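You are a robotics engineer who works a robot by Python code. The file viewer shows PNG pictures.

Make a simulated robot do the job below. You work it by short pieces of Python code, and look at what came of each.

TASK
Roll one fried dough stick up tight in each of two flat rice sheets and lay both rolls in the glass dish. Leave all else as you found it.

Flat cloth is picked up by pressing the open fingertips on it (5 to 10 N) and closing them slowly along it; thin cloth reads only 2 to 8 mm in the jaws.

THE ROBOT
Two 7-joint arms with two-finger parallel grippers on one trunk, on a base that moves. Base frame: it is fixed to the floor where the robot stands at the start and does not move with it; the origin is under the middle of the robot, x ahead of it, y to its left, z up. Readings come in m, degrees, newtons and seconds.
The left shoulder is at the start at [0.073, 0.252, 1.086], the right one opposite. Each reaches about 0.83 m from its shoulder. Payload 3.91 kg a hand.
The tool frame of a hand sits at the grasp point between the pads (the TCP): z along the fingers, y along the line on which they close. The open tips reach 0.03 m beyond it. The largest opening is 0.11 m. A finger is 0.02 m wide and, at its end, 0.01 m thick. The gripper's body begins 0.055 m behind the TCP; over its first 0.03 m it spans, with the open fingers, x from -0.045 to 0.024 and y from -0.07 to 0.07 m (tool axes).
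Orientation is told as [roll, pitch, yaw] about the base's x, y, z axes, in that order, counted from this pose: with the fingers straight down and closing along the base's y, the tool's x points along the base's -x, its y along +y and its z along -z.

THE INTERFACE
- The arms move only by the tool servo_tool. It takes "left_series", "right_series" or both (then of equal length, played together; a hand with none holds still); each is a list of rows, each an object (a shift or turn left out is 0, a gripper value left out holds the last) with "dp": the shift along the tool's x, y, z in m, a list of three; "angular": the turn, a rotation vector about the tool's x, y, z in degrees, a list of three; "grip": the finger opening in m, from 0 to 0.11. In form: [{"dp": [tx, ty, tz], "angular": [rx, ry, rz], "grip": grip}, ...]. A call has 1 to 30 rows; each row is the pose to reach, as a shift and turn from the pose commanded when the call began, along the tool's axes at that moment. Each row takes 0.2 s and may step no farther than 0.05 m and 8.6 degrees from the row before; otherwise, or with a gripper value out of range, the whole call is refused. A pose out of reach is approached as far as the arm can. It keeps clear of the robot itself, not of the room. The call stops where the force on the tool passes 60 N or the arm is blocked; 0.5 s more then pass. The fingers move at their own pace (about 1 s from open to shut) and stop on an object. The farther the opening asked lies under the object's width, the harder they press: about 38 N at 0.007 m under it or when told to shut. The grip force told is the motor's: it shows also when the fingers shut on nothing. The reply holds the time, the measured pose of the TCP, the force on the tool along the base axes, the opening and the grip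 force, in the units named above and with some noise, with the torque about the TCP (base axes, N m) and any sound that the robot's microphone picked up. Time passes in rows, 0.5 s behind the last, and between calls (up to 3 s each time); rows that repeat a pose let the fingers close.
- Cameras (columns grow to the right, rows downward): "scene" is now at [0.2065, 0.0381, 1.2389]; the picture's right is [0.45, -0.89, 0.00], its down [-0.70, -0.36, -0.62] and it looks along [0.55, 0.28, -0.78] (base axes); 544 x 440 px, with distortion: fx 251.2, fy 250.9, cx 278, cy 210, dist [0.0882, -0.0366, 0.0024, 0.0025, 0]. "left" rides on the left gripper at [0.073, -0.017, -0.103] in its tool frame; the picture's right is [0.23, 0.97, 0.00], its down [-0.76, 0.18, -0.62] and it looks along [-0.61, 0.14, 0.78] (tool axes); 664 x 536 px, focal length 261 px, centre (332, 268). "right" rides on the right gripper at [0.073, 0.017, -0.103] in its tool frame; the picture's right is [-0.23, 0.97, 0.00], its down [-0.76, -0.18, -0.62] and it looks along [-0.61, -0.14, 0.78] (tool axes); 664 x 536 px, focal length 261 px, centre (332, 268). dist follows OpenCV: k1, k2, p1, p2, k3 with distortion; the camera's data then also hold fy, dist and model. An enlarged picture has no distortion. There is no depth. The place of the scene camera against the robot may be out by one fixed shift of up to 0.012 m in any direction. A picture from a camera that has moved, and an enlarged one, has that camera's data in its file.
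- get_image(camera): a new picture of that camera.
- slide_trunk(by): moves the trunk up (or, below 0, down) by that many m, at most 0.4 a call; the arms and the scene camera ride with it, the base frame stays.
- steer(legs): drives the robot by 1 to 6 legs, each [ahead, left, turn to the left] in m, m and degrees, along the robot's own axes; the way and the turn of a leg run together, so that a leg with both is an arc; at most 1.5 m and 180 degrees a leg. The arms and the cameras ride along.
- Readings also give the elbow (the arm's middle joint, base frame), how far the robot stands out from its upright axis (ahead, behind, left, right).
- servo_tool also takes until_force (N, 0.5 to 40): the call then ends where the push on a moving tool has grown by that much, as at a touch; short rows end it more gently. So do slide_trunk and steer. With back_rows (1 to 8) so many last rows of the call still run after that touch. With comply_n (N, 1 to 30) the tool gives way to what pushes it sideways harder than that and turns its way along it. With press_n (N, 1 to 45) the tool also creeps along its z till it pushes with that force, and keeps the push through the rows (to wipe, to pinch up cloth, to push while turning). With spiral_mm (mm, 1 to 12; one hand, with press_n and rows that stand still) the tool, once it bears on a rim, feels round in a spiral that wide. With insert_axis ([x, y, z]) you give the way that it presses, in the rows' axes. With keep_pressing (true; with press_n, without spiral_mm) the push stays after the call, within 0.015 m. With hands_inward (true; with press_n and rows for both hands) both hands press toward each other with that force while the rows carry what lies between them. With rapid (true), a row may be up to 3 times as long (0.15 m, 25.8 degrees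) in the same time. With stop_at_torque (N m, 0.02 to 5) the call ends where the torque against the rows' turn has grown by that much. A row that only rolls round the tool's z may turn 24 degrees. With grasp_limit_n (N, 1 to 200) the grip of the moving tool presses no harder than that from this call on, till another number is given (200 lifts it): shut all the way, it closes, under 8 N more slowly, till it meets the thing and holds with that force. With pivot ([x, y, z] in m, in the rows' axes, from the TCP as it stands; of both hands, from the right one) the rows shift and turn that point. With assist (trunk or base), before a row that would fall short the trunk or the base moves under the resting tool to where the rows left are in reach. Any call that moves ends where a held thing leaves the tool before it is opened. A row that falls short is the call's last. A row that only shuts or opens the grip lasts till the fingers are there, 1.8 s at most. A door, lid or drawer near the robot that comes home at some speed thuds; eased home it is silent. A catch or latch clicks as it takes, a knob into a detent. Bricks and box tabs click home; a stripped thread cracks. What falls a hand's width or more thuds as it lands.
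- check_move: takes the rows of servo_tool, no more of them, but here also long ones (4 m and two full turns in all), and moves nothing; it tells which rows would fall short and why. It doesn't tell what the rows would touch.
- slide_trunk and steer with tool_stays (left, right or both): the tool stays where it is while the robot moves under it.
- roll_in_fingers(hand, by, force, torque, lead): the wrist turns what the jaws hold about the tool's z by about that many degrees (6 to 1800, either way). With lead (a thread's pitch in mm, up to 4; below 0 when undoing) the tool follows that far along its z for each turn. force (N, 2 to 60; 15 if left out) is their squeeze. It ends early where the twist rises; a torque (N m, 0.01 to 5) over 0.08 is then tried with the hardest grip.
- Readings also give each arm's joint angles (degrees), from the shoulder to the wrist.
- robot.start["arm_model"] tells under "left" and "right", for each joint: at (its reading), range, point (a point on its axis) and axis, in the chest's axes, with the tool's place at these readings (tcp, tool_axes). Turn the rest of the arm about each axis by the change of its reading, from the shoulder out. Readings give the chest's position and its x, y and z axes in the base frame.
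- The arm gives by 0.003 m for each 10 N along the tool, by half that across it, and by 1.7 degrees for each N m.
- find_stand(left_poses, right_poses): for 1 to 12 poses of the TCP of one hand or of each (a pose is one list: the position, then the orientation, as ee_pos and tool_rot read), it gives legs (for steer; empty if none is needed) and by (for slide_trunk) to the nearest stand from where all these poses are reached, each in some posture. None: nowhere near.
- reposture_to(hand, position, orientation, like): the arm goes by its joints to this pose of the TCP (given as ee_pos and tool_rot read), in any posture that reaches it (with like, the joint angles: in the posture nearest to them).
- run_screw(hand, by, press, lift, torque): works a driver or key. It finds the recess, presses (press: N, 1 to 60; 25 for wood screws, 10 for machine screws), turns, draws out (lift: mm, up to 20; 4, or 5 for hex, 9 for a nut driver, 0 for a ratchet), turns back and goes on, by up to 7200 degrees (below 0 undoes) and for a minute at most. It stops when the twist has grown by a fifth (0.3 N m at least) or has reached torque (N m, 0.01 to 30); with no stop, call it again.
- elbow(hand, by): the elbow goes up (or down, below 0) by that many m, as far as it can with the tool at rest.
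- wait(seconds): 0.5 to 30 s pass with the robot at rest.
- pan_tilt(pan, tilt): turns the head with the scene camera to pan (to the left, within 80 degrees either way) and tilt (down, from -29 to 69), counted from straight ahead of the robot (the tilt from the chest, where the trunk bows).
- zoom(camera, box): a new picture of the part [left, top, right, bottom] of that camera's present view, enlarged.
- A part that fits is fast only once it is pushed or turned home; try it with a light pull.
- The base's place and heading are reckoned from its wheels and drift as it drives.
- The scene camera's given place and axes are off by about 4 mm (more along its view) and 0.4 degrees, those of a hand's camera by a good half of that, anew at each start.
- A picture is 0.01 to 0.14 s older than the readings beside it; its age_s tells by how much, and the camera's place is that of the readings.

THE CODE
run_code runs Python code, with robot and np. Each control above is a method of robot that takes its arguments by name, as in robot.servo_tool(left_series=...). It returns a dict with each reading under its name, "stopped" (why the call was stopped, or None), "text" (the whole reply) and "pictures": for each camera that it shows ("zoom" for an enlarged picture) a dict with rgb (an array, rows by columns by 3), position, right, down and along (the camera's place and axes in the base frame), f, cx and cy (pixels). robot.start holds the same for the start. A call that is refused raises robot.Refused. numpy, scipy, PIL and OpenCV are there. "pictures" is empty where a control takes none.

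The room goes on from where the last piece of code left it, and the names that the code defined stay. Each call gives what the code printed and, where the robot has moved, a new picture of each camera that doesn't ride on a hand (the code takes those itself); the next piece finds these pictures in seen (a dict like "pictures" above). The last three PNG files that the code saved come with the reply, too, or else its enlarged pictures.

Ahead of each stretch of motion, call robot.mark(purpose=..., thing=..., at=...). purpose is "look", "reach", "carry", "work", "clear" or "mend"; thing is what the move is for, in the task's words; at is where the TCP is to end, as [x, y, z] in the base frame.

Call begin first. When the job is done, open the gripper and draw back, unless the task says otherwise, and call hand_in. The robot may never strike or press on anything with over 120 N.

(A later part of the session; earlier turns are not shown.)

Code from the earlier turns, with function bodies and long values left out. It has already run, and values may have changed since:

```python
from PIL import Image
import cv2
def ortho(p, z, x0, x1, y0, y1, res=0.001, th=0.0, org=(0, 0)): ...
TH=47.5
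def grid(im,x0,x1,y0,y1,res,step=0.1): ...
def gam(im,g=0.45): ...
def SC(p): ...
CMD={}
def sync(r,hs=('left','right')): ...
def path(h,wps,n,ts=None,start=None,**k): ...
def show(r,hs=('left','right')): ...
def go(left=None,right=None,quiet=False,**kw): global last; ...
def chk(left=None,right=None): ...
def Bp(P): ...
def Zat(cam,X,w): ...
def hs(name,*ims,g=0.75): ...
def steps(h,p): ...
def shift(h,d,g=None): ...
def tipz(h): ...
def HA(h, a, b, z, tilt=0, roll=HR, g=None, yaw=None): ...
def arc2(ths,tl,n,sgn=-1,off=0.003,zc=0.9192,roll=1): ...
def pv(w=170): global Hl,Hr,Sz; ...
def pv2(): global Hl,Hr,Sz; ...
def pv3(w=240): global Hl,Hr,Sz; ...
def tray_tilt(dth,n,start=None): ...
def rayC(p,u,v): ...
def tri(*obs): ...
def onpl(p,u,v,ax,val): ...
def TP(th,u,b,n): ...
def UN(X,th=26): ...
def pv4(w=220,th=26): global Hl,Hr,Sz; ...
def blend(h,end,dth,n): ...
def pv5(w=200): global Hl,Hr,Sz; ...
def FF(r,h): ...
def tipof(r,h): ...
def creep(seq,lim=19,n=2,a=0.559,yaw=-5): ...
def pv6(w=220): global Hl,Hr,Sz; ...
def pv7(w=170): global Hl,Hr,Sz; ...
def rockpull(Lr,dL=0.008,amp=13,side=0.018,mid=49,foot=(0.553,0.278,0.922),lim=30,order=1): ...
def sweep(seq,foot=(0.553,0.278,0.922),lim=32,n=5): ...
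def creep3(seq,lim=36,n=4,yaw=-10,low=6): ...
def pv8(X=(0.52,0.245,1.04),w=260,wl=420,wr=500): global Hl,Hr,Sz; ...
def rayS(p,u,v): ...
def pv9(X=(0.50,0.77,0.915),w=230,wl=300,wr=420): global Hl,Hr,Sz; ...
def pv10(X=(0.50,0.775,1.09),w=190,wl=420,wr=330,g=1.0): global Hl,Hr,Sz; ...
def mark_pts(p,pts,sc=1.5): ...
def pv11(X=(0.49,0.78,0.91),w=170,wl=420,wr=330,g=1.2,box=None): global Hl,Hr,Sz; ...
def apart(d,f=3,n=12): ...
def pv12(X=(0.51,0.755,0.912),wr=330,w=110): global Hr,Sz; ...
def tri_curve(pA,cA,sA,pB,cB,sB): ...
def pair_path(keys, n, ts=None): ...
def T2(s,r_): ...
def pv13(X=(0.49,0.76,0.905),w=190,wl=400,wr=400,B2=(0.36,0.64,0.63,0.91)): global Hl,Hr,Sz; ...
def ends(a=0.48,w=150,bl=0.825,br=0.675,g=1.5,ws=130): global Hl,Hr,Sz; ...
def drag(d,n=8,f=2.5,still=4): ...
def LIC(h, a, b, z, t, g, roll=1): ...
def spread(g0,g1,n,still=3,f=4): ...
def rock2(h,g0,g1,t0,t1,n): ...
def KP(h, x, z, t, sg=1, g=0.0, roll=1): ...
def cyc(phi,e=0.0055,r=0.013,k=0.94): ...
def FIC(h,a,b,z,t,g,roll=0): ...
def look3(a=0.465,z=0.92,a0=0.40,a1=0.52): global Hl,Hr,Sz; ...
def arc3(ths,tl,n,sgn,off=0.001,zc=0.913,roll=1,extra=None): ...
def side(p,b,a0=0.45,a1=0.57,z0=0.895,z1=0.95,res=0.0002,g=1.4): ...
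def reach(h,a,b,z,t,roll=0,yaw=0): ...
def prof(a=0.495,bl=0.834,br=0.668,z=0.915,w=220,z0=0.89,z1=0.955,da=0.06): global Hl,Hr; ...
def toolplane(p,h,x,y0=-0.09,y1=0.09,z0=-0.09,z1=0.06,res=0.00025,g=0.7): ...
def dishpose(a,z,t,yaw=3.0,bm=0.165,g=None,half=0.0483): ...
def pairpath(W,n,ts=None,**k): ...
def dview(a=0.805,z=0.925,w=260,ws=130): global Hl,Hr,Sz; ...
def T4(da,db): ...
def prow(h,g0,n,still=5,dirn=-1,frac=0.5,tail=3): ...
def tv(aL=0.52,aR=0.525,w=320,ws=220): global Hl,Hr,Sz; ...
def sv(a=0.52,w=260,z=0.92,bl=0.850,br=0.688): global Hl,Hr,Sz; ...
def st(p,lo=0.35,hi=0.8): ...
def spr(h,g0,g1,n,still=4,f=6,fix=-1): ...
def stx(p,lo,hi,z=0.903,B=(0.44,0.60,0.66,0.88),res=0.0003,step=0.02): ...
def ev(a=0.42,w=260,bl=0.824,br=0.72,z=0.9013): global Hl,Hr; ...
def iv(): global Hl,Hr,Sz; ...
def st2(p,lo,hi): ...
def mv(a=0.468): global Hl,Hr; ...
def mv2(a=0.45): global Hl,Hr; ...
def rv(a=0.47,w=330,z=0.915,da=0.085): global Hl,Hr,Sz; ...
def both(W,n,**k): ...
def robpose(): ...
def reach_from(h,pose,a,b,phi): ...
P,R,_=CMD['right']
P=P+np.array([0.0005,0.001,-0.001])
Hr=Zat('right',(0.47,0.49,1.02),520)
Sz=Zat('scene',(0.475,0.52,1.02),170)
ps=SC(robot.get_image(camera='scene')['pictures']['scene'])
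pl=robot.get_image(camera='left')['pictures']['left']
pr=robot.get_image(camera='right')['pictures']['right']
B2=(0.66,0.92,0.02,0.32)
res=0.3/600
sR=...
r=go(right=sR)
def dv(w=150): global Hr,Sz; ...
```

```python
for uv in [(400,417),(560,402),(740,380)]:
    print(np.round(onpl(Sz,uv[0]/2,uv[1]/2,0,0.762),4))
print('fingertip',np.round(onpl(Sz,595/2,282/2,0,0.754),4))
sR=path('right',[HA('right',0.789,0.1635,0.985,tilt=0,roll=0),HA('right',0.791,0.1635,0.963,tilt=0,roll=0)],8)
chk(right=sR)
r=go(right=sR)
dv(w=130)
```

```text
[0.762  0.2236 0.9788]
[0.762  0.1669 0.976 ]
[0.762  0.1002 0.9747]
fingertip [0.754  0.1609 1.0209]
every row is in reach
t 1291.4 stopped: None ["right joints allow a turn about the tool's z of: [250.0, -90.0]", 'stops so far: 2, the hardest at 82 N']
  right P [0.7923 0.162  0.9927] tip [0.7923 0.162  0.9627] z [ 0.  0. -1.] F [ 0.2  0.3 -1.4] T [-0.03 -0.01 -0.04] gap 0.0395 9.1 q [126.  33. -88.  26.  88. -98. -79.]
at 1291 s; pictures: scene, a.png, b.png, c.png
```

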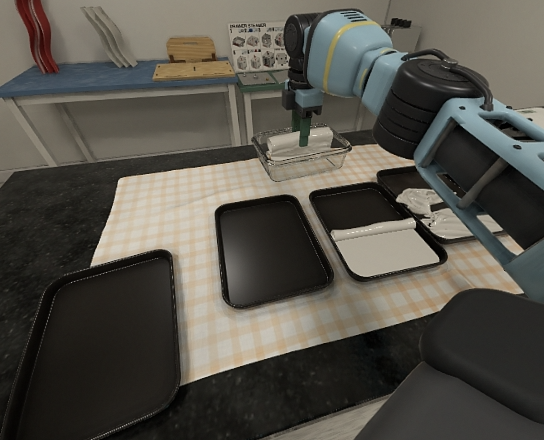

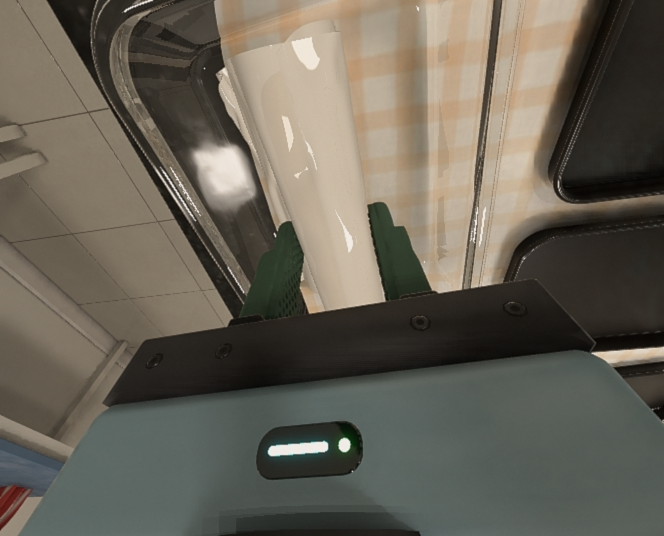

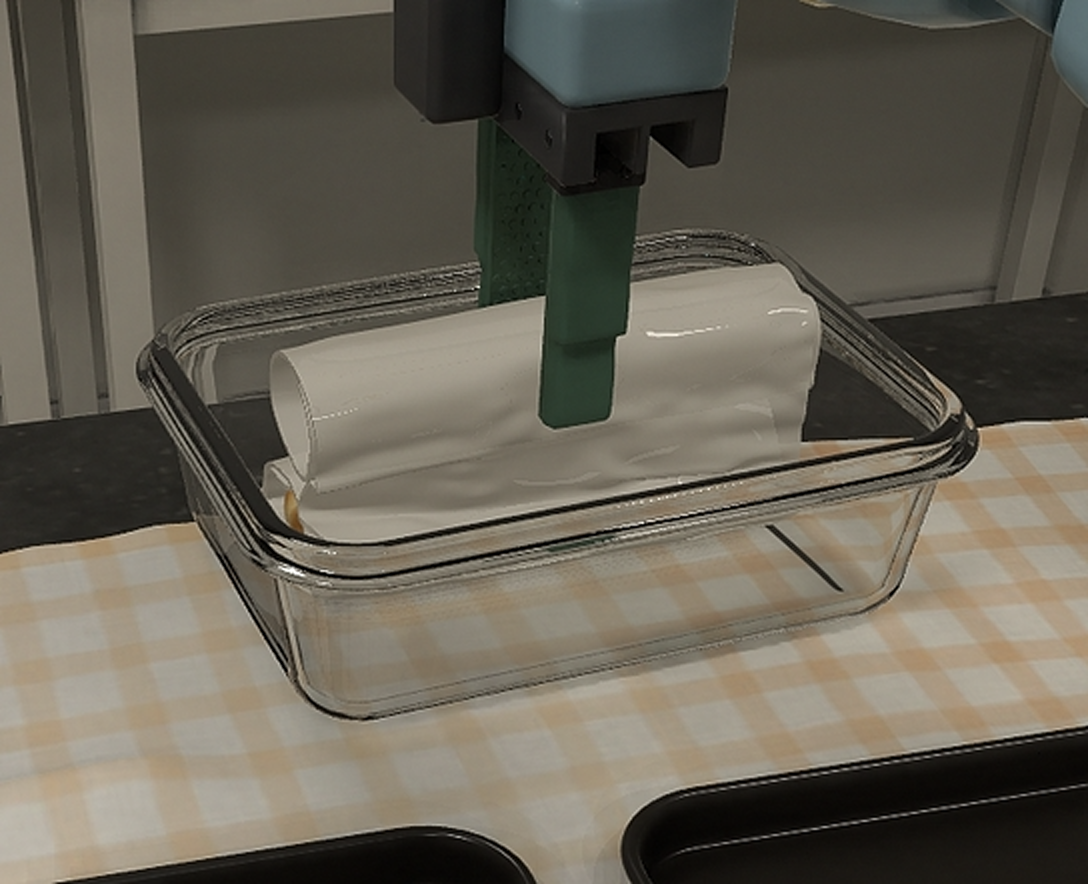

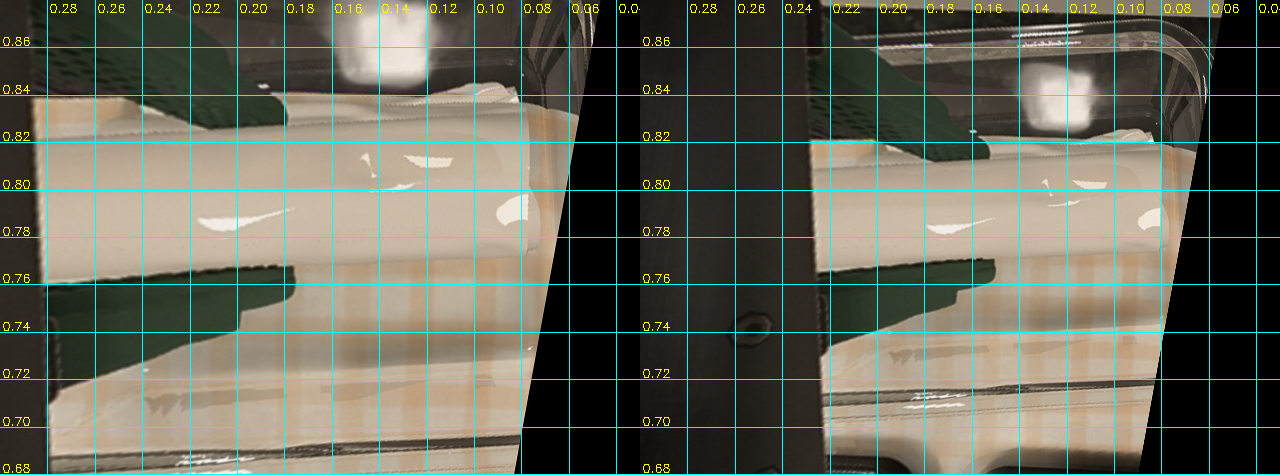

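```python
dv(130)
```

```text
at 1291 s; pictures: a.png, b.png, c.png
```

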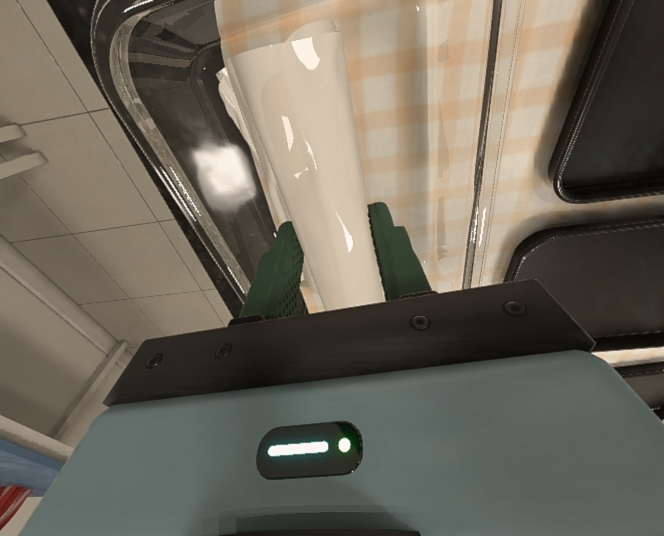

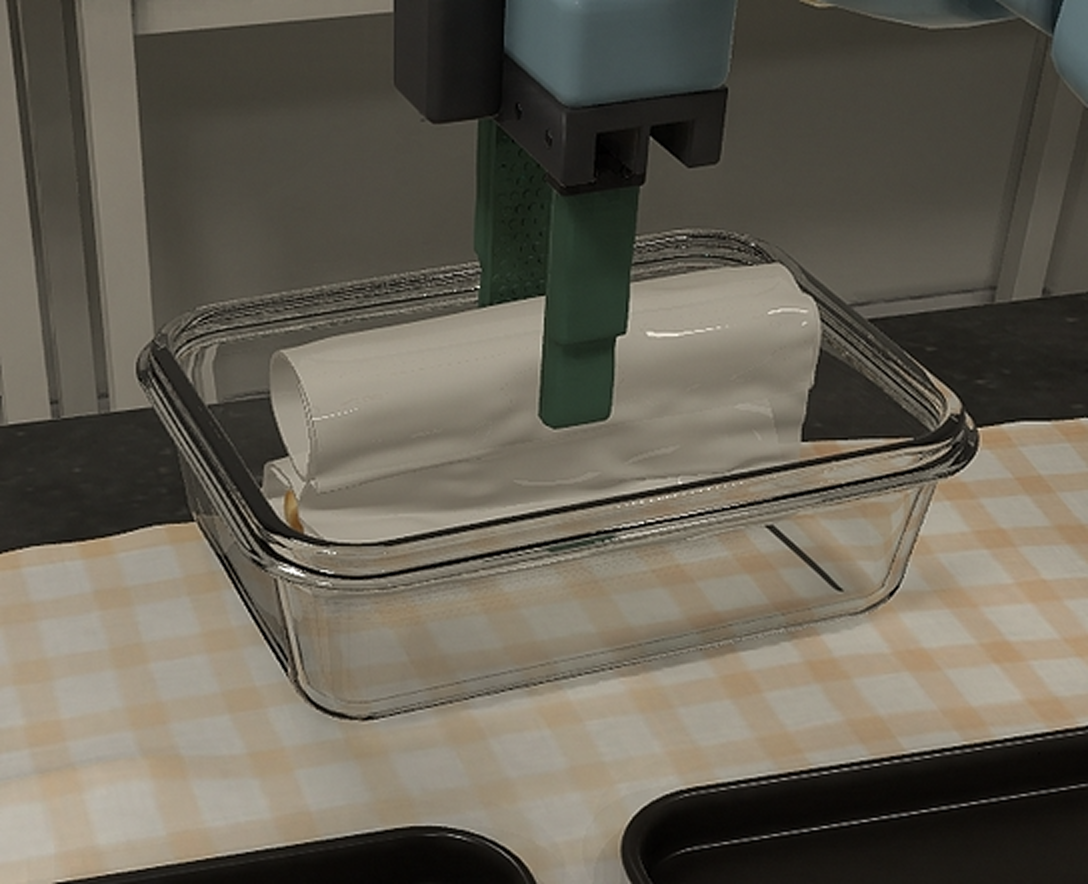

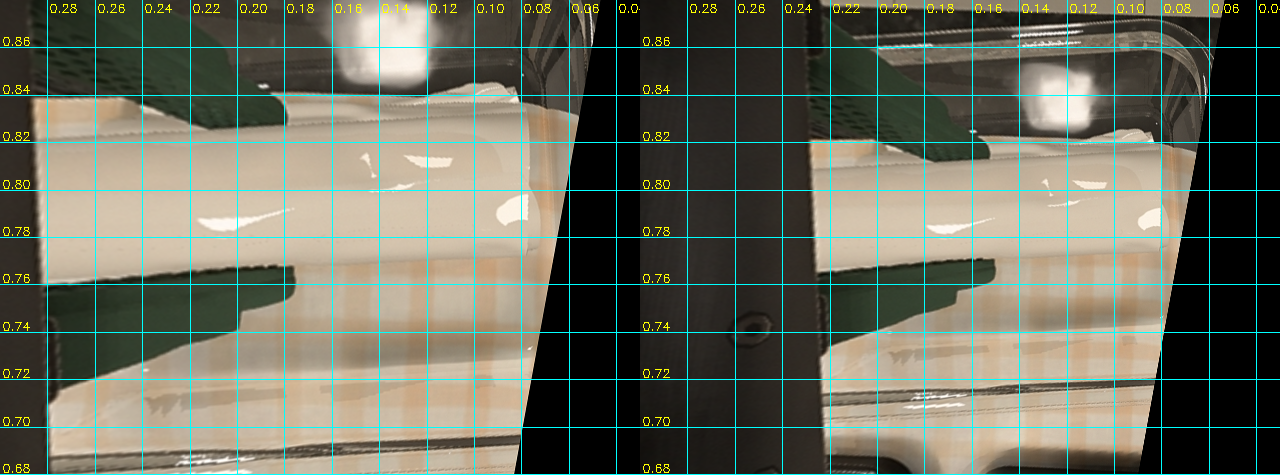

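```python
W=[HA('right',0.792,0.163,0.958),HA('right',0.775,0.163,0.949),HA('right',0.762,0.163,0.942)]
p=path('right',W,10)
print(steps('right',p))
robot.mark(purpose='carry',thing='second roll into the glass dish',at=Bp(HA('right',0.755,0.163,0.920)[0]))
r=go(right=p,until_force=5)
dv(130)
```

```text
(np.float64(0.007110572110228326), np.float64(1.0511148243673039))
t 1293.9 stopped: None ["right joints allow a turn about the tool's z of: [240.0, -100.0]", 'stops so far: 2, the hardest at 82 N']
  right P [0.7626 0.1624 0.9714] tip [0.7625 0.1636 0.9414] z [-0.0036  0.0383 -0.9993] F [-0.5 -0.6 -0.9] T [ 0.01 -0.02  0.01] gap 0.0395 9.4 q [127.  45. -92.  50.  94. -95. -68.]
at 1294 s; pictures: scene, a.png, b.png, c.png
```

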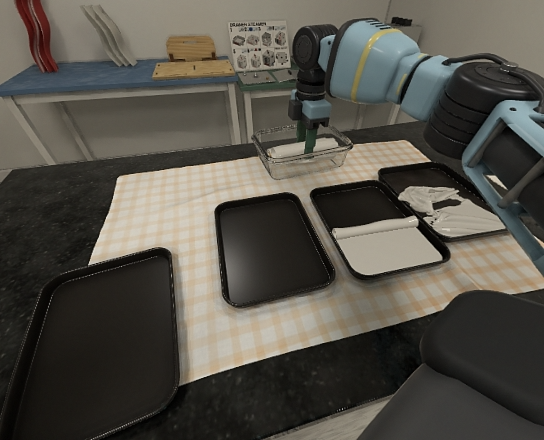

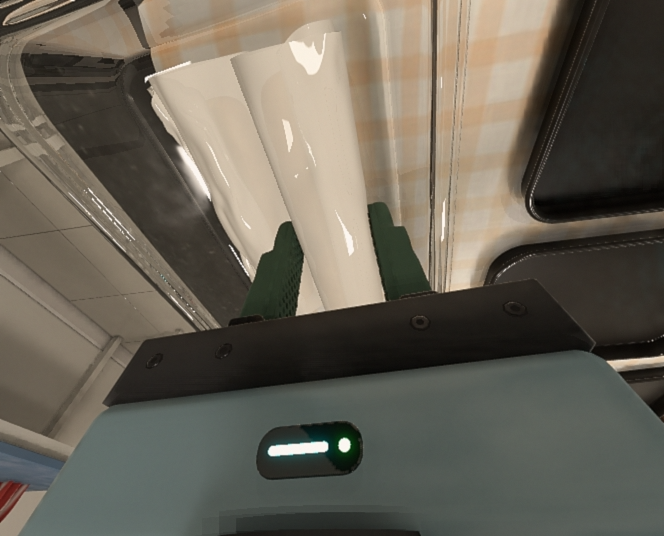

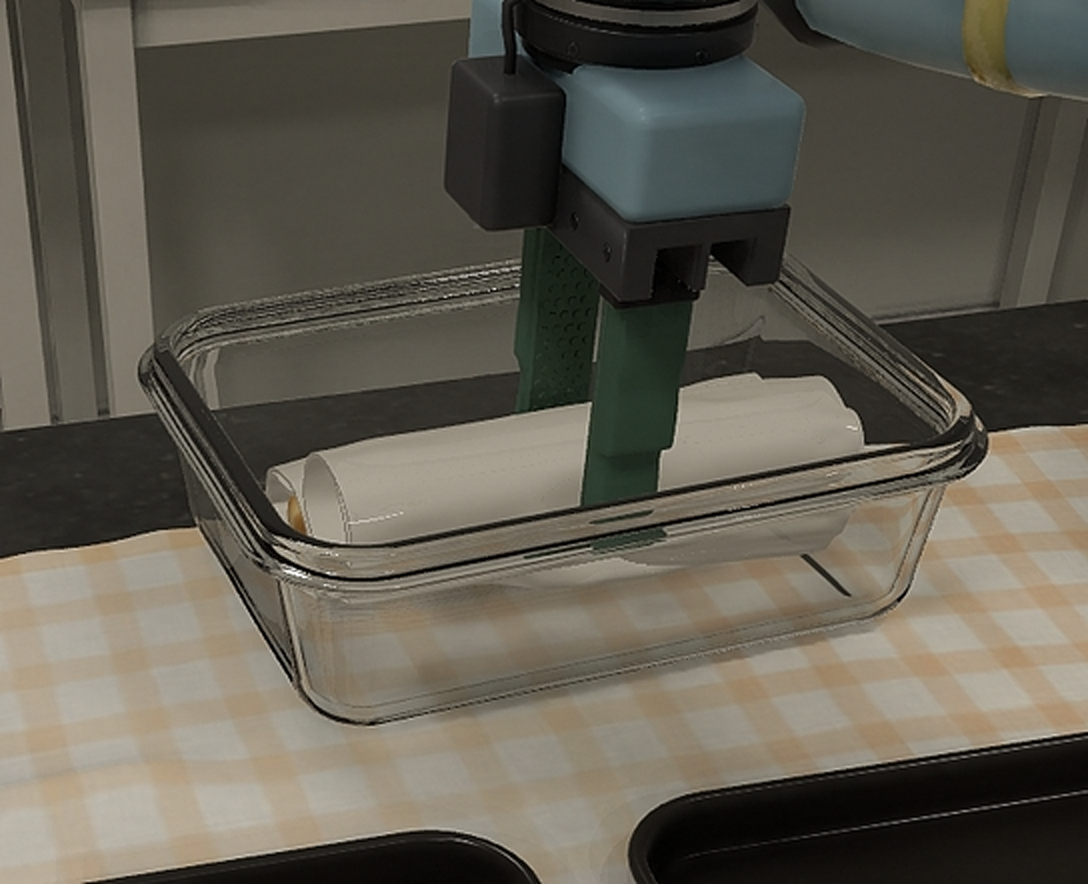

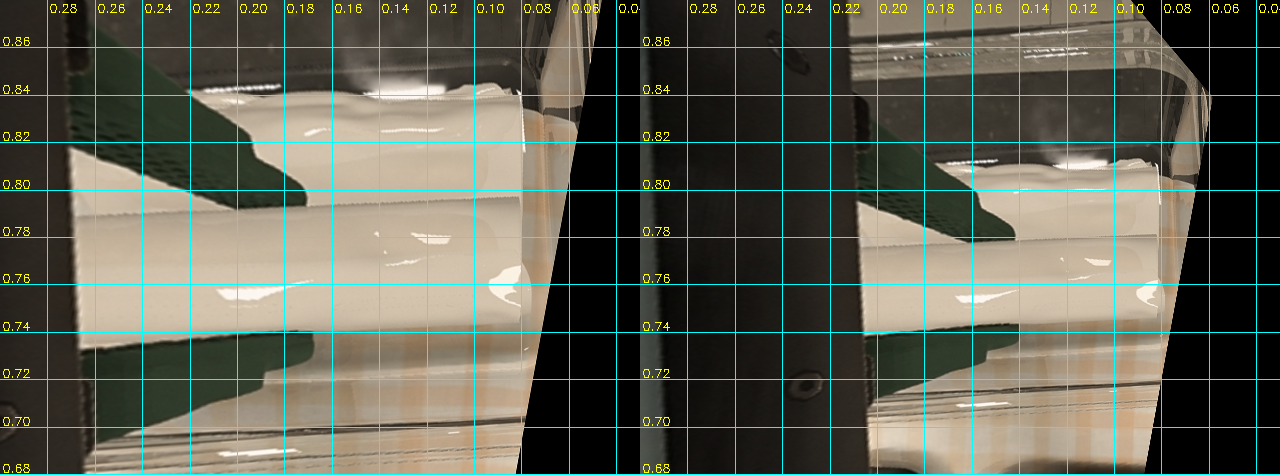

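```python
W=[HA('right',0.7565,0.163,0.935),HA('right',0.7545,0.163,0.927),HA('right',0.7545,0.163,0.920)]
p=path('right',W,9)
r=go(right=p,until_force=3)
dv(130)
```

```text
t 1296.2 stopped: None ["right joints allow a turn about the tool's z of: [230.0, -100.0]", 'stops so far: 2, the hardest at 82 N']
  right P [0.7565 0.1615 0.9487] tip [0.7564 0.1627 0.9187] z [-0.0036  0.0383 -0.9993] F [-0.6 -0.3 -0.3] T [-0.   -0.01  0.01] gap 0.0395 9.4 q [124.  48. -92.  55.  94. -92. -65.]
at 1296 s; pictures: scene, a.png, b.png, c.png
```

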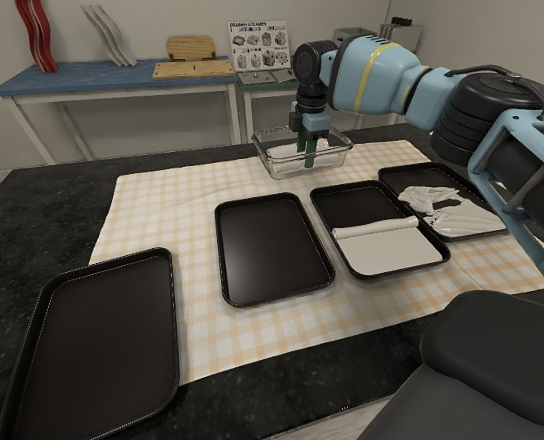

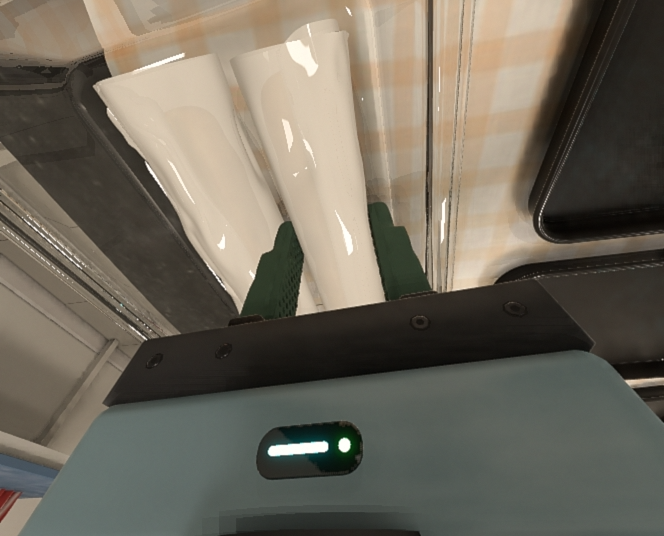

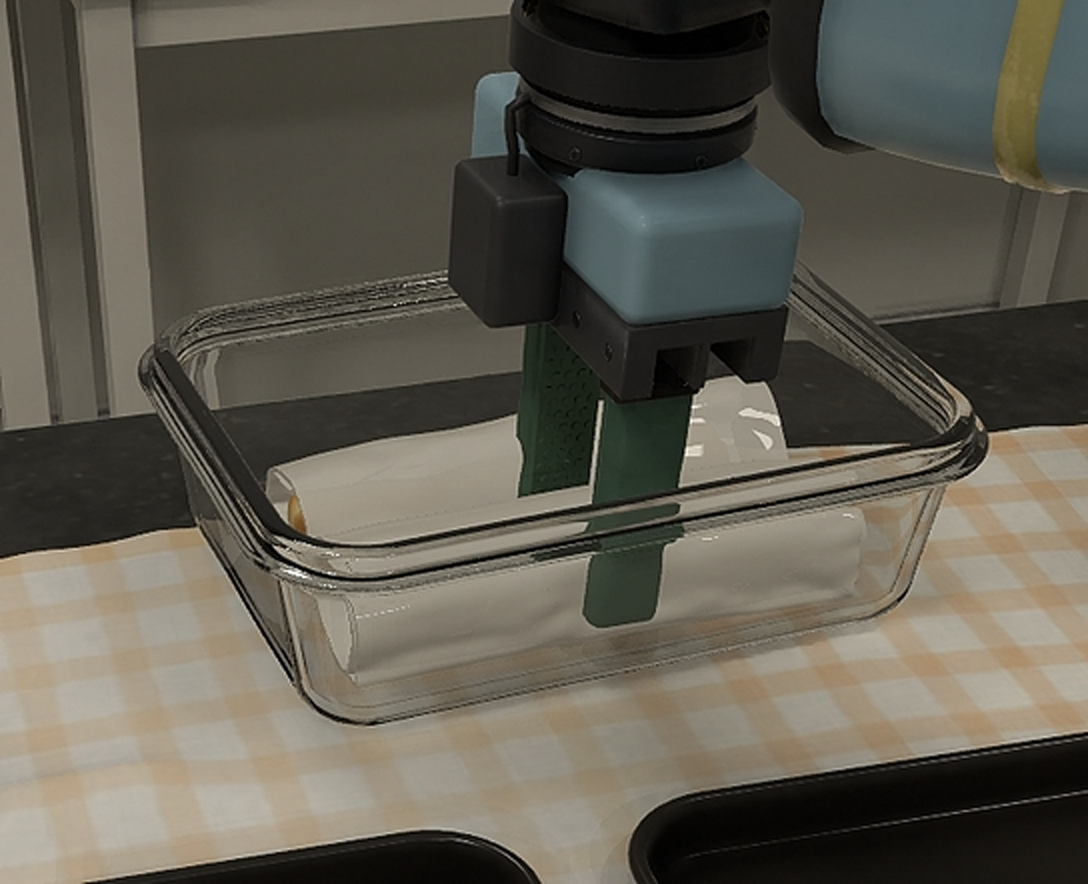

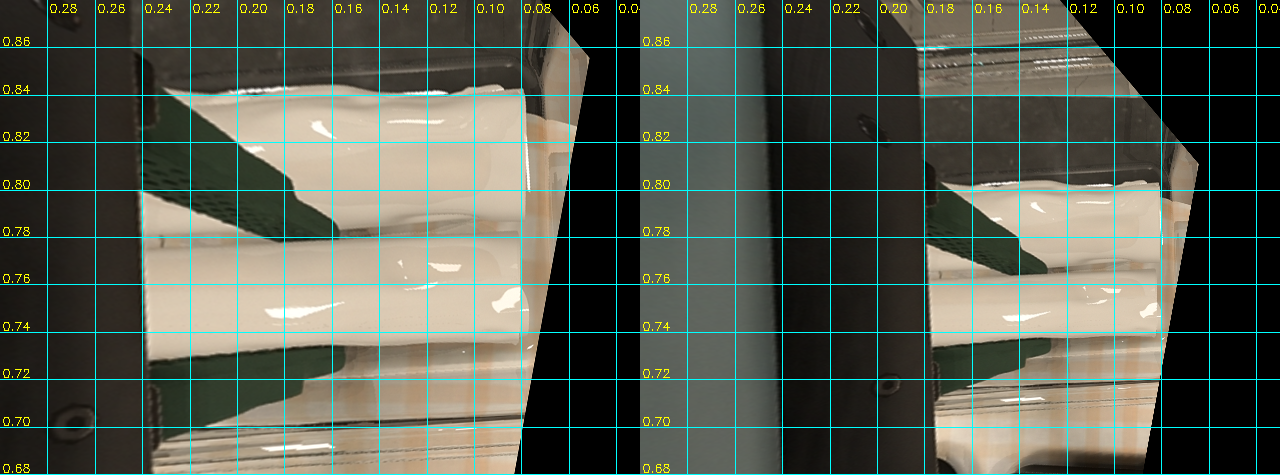

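```python
z1=robot.zoom(camera='right',box=[80,0,400,260])['pictures']['zoom']
hs('a.png',z1,g=1.3)
z2=Zat('scene',(0.755,0.23,0.925),45)
hs('b.png',z2,g=1.0)
z3=Zat('scene',(0.755,0.10,0.925),45)
hs('c.png',z3,g=1.0)
```

```text
at 1296 s; pictures: a.png, b.png, c.png
```

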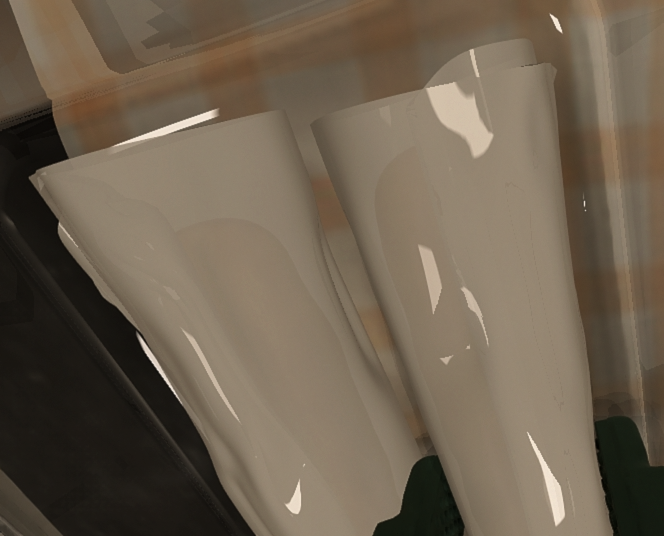

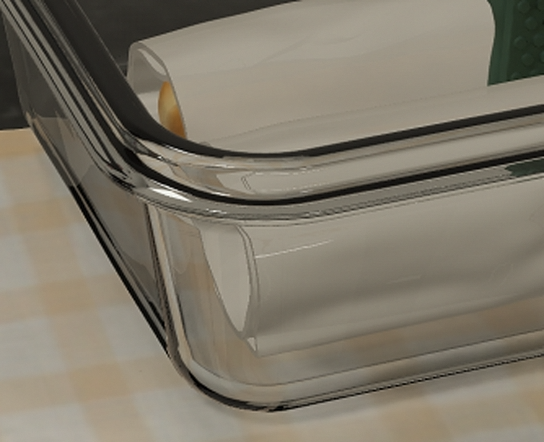

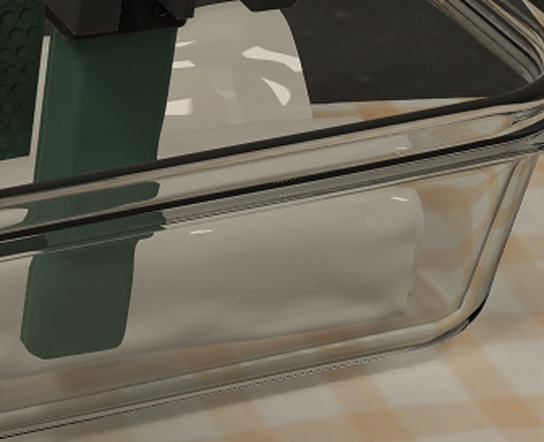

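```python
r=go(right=path('right',[shift('right',[0,0,-0.002])],3),until_force=1.5)
robot.mark(purpose='clear',thing='second roll in the glass dish',at=Bp(HA('right',0.757,0.163,1.02)[0]))
P,R,_=CMD['right']
p=[(P+np.array([0.0005,0,0]),R,0.043),(P+np.array([0.001,0,0]),R,0.047),(P+np.array([0.001,0,0]),R,0.047)]
p+=path('right',[(P+np.array([0.001,0,0.014]),R,0.047)],6,start=p[-1])
r=go(right=p)
dv(130)
```

```text
t 1297.0 stopped: None ["right joints allow a turn about the tool's z of: [230.0, -100.0]", 'stops so far: 2, the hardest at 82 N']
  right P [0.7562 0.1608 0.9478] tip [0.7561 0.162  0.9178] z [-0.0036  0.0383 -0.9993] F [-1.4 -0.4 -0.3] T [ 0.02  0.02 -0.01] gap 0.0395 9.0 q [124.  47. -92.  54.  94. -92. -66.]
t 1299.0 stopped: None ["right joints allow a turn about the tool's z of: [240.0, -100.0]", 'stops so far: 2, the hardest at 82 N']
  right P [0.7569 0.1623 0.962 ] tip [0.7568 0.1634 0.932 ] z [-0.0036  0.0383 -0.9993] F [0.1 1.2 0.2] T [0.01 0.02 0.01] gap 0.0468 0.0 q [125.  47. -91.  53.  93. -94. -66.]
at 1299 s; pictures: scene, a.png, b.png, c.png
```

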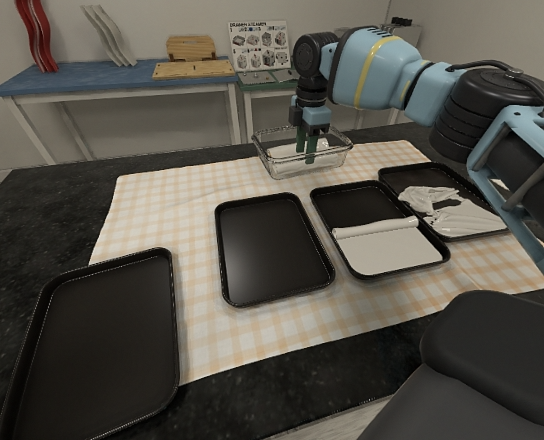

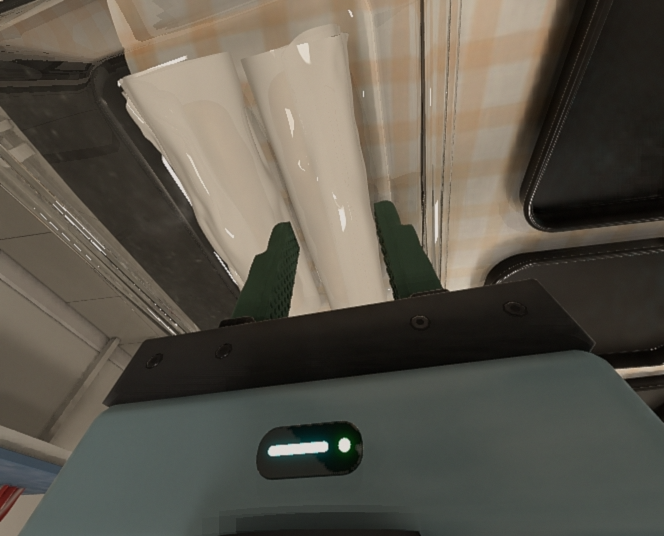

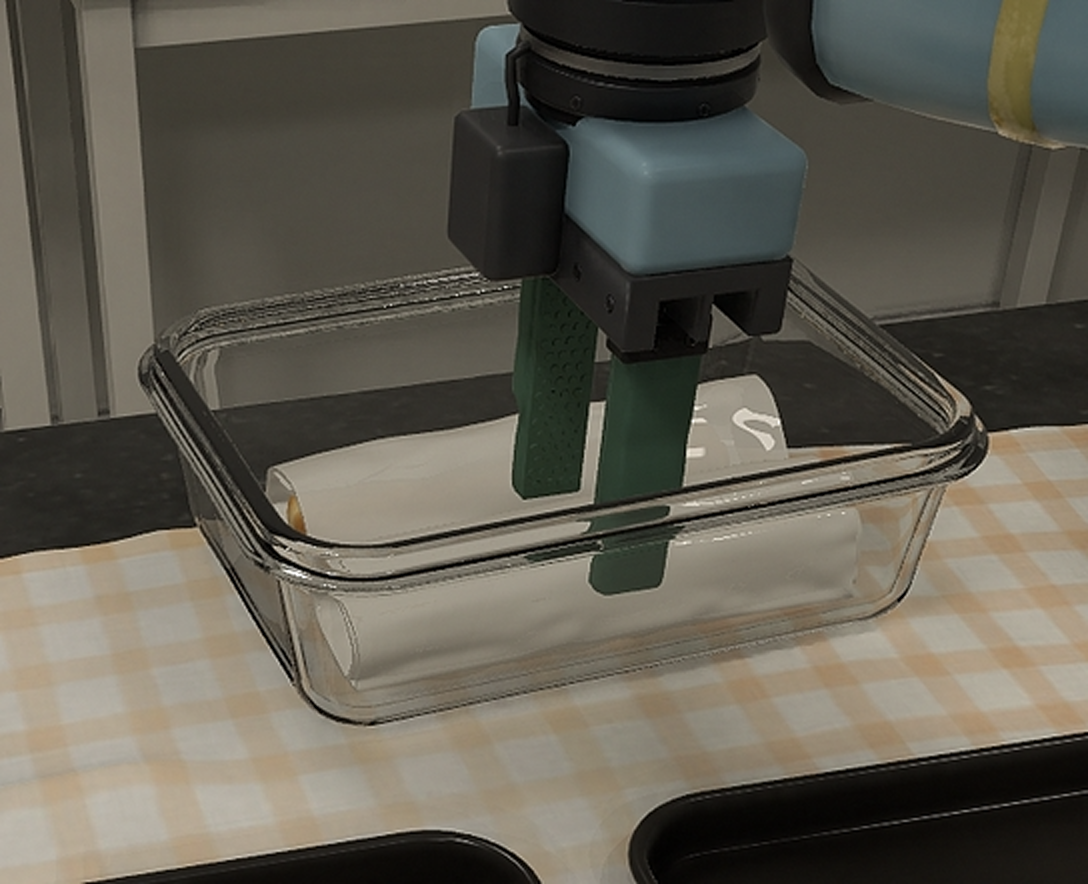

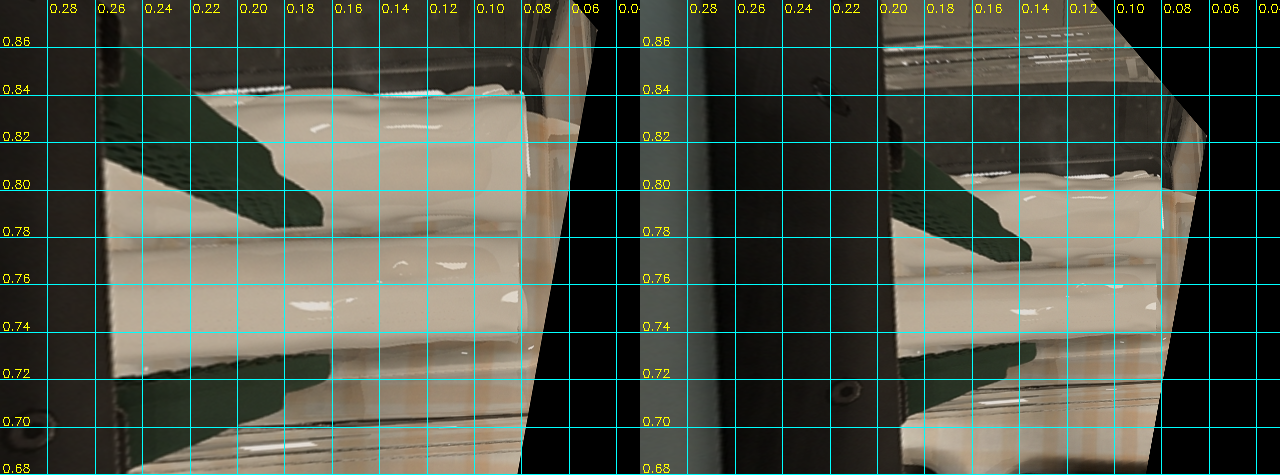

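```python
W=[HA('right',0.758,0.163,0.975,g=0.047),HA('right',0.755,0.150,1.01,g=0.06)]
p=path('right',W,8)
chk(right=p)
r=go(right=p)
dv(130)
z1=Zat('right',(0.785,0.163,0.925),130)
hs('a.png',z1,g=1.2)
```

```text
every row is in reach
t 1301.2 stopped: None ["right joints allow a turn about the tool's z of: [240.0, -100.0]", 'stops so far: 2, the hardest at 82 N']
  right P [0.7567 0.1488 1.041 ] tip [0.7566 0.15   1.011 ] z [-0.0038  0.04   -0.9992] F [-0.4  0.4 -0.7] T [-0.01  0.01 -0.02] gap 0.0623 0.1 q [ 133.   45.  -91.   48.   93. -102.  -69.]
at 1301 s; pictures: scene, b.png, c.png, a.png
```

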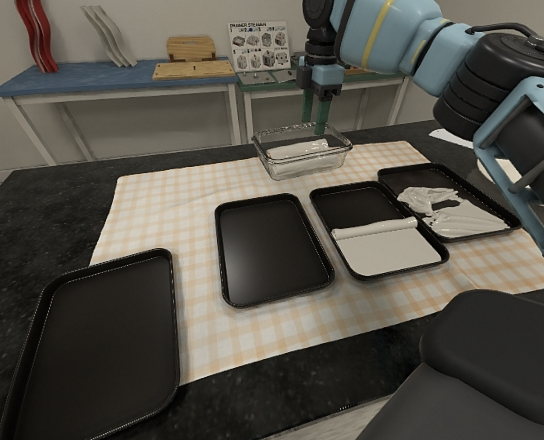

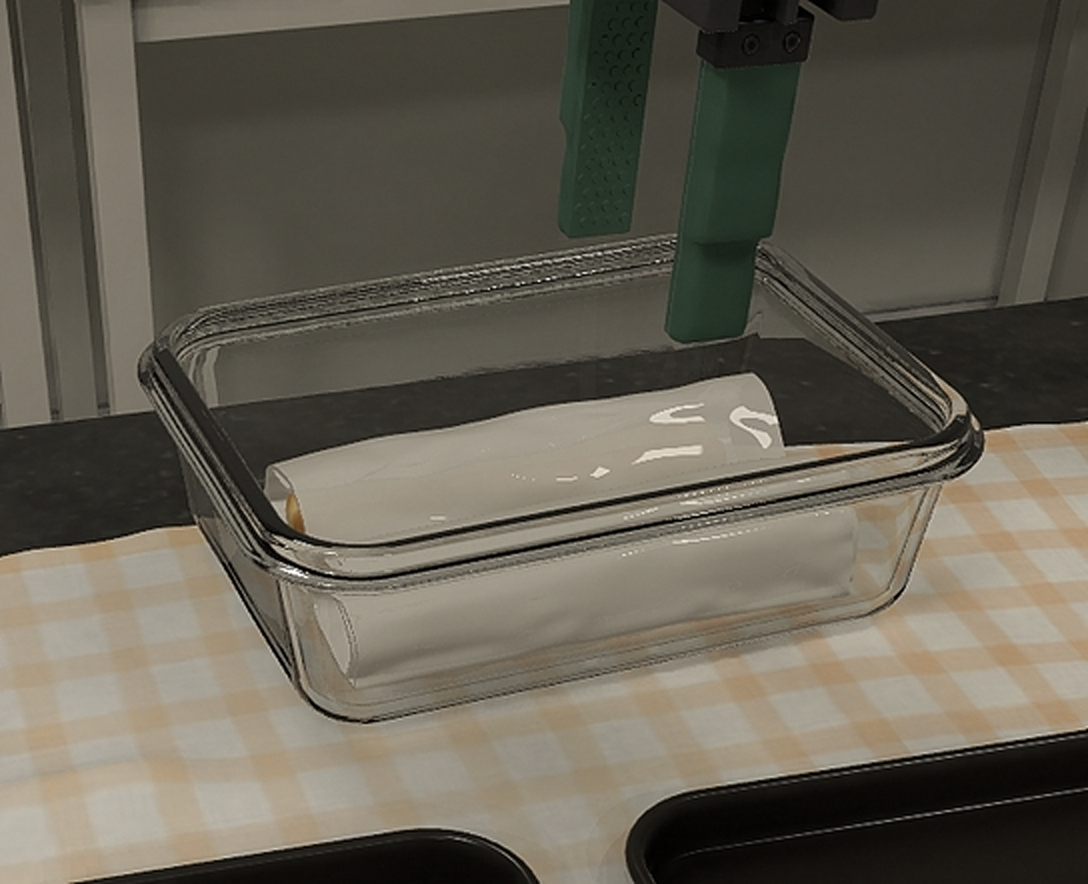

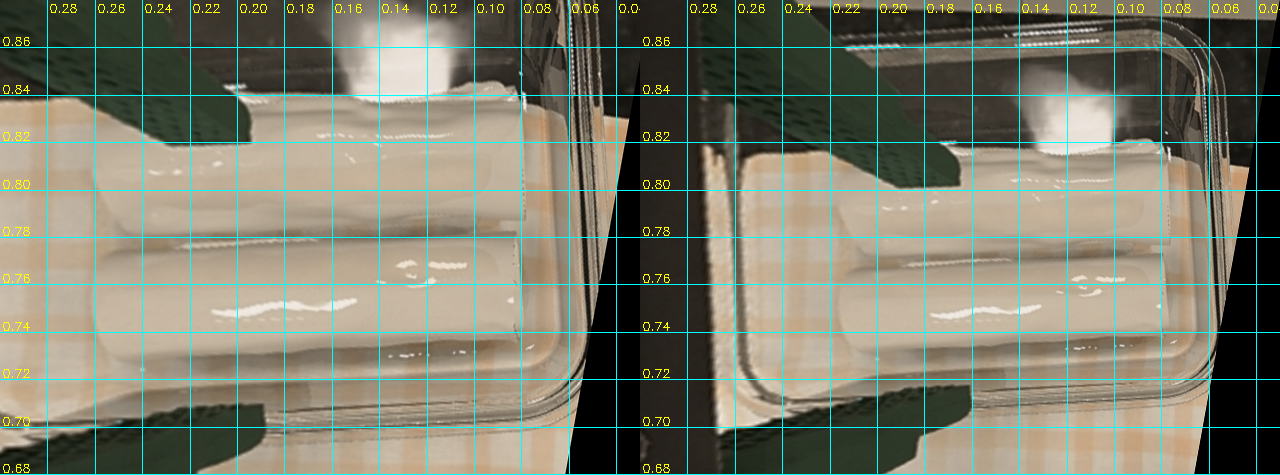

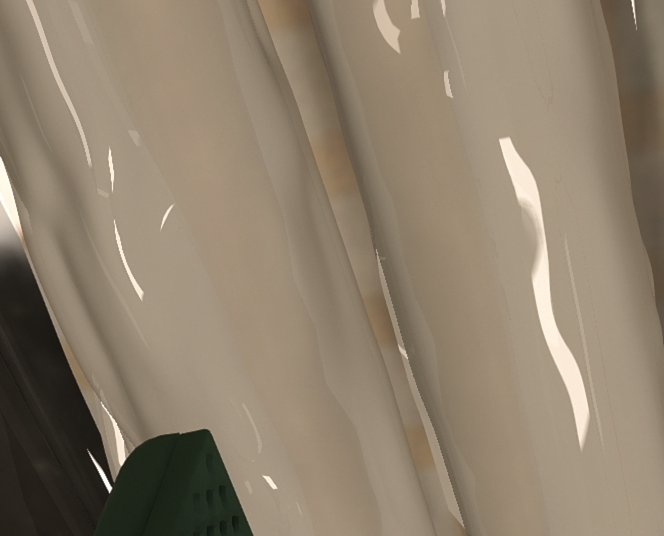

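```python
Hr=robot.get_image(camera='right')['pictures']['right']
hs('a.png',Hr,g=1.0)
z1=robot.zoom(camera='right',box=[170,60,430,270])['pictures']['zoom']
hs('b.png',z1,g=1.3)
z2=Zat('scene',(0.79,0.24,0.925),50)
hs('c.png',cv2.resize(z2['rgb'],None,fx=2,fy=2,interpolation=cv2.INTER_CUBIC),g=1.0)
```

```text
at 1301 s; pictures: a.png, b.png, c.png
```

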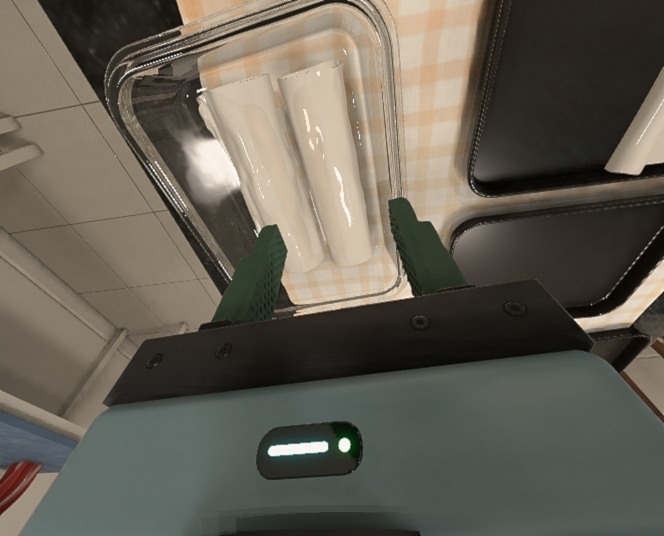

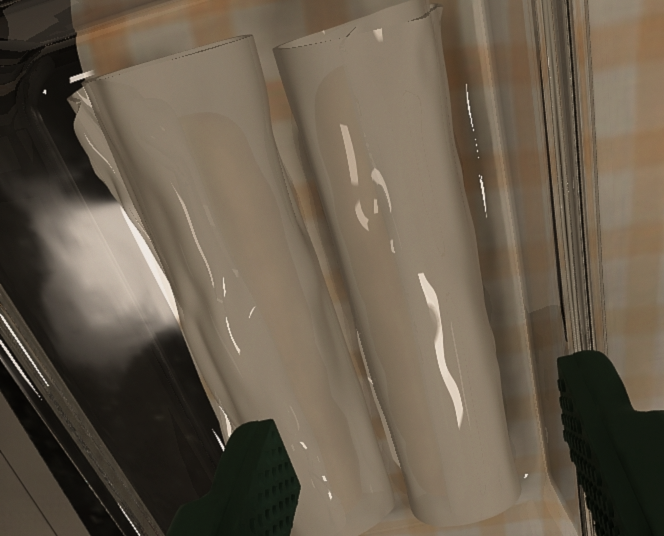

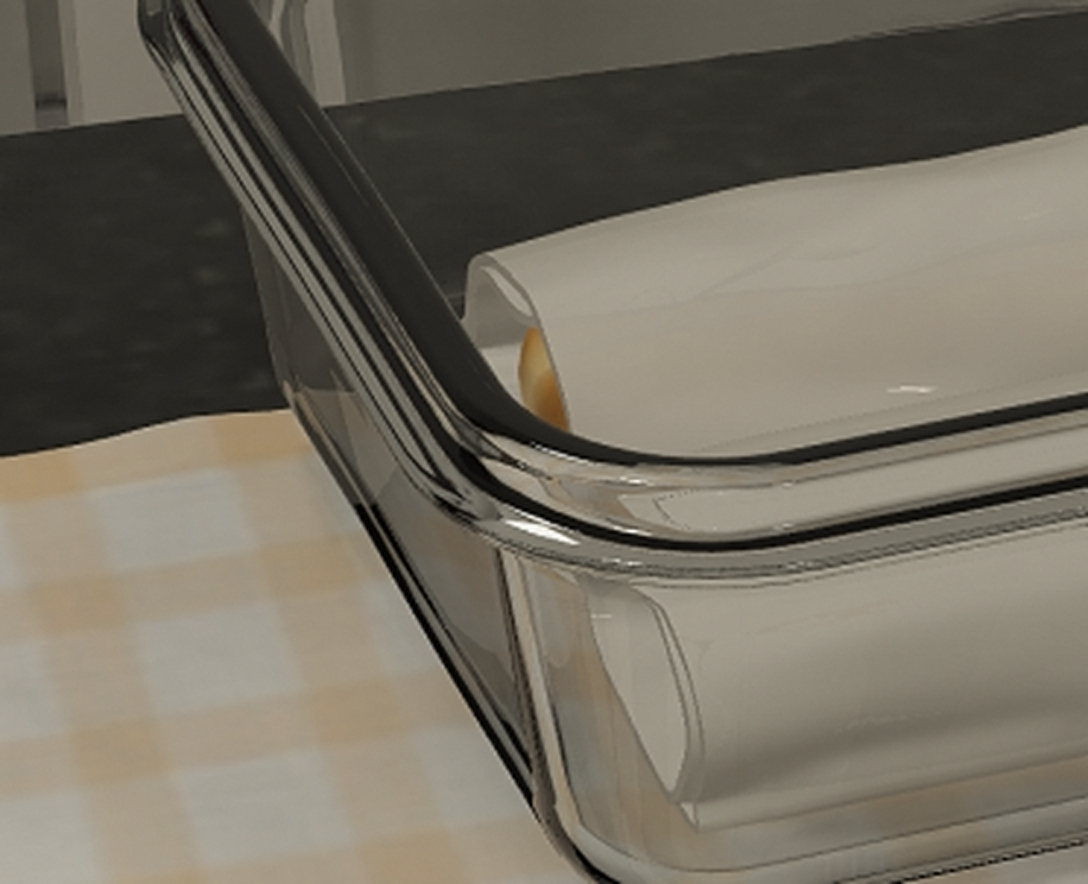

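```python
W=[HA('right',0.70,0.12,1.045,g=0.08),HA('right',0.52,0.02,1.06,g=0.10)]
p=path('right',W,12)
print(steps('right',p)); chk(right=p)
```

```text
(np.float64(0.03227786679838013), np.float64(2.0371436520788252e-20))
right hand would fall short: row 10, 11, 12 (row 10: joint 1, 6 at its end (1 is at the shoulder); short by 0.008 m and 0.0 degrees; another posture of the arm reaches the last pose; with assist the robot looks for a place from which the rows are in reach)
at 1301 s; pictures: scene
```

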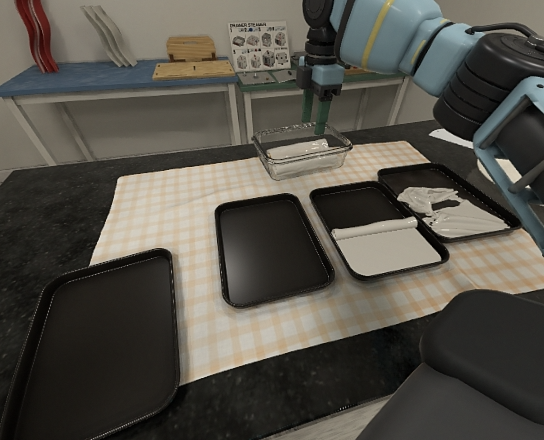

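```python
for tgt in [(0.56,0.04,1.04),(0.55,0.08,1.04),(0.58,0.0,1.04)]:
    W=[HA('right',0.70,0.125,1.03,g=0.08),HA('right',*tgt,g=0.10)]
    p=path('right',W,10)
    print(tgt,steps('right',p)); chk(right=p)
```

```text
(0.56, 0.04, 1.04) (np.float64(0.03165121803199484), np.float64(2.045812929786733e-20))
every row is in reach
(0.55, 0.08, 1.04) (np.float64(0.030649969983215133), np.float64(2.0563747014212782e-20))
every row is in reach
(0.58, 0.0, 1.04) (np.float64(0.03364737289864776), np.float64(2.0177273145664163e-20))
every row is in reach
at 1301 s; pictures: scene
```

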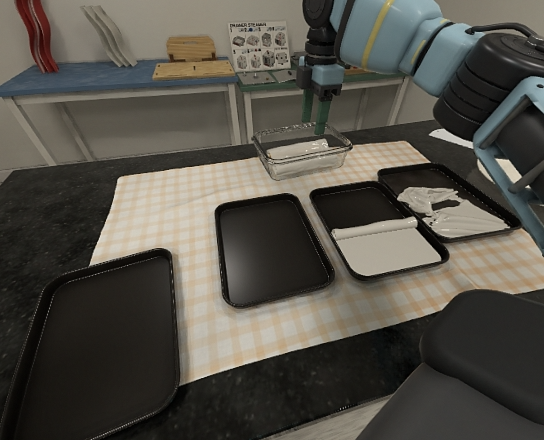

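```python
W=[HA('right',0.70,0.125,1.03,g=0.08),HA('right',0.56,0.04,1.04,g=0.10)]
p=path('right',W,10)
robot.mark(purpose='clear',thing='glass dish with both rolls',at=Bp(W[-1][0]))
r=go(right=p)
Hr=robot.get_image(camera='right')['pictures']['right']
hs('a.png',Hr,g=1.0)
Sz=Zat('scene',(0.775,0.165,0.945),130)
hs('b.png',cv2.resize(Sz['rgb'],None,fx=2,fy=2,interpolation=cv2.INTER_CUBIC),g=1.0)
S0=robot.start['pictures']['scene'];S1=robot.get_image(camera='scene')['pictures']['scene']
B2=(0.28,0.92,-0.40,0.70);res=1.1/900
Image.fromarray(np.vstack([grid(gam(ortho(S,0.905,*B2,res,TH),1.0),*B2,res,0.1) for S in (S0,S1)])).save('c.png')
```

```text
t 1304.1 stopped: None ["right joints allow a turn about the tool's z of: [220.0, -120.0]", 'stops so far: 2, the hardest at 82 N']
  right P [0.5611 0.0404 1.0701] tip [0.561  0.0416 1.0401] z [-0.0036  0.0383 -0.9993] F [ 0.1 -0.1  0.5] T [0.   0.01 0.  ] gap 0.102 0.0 q [ 140.   84.  -84.  102.  100. -114.  -53.]
at 1304 s; pictures: scene, a.png, b.png, c.png
```

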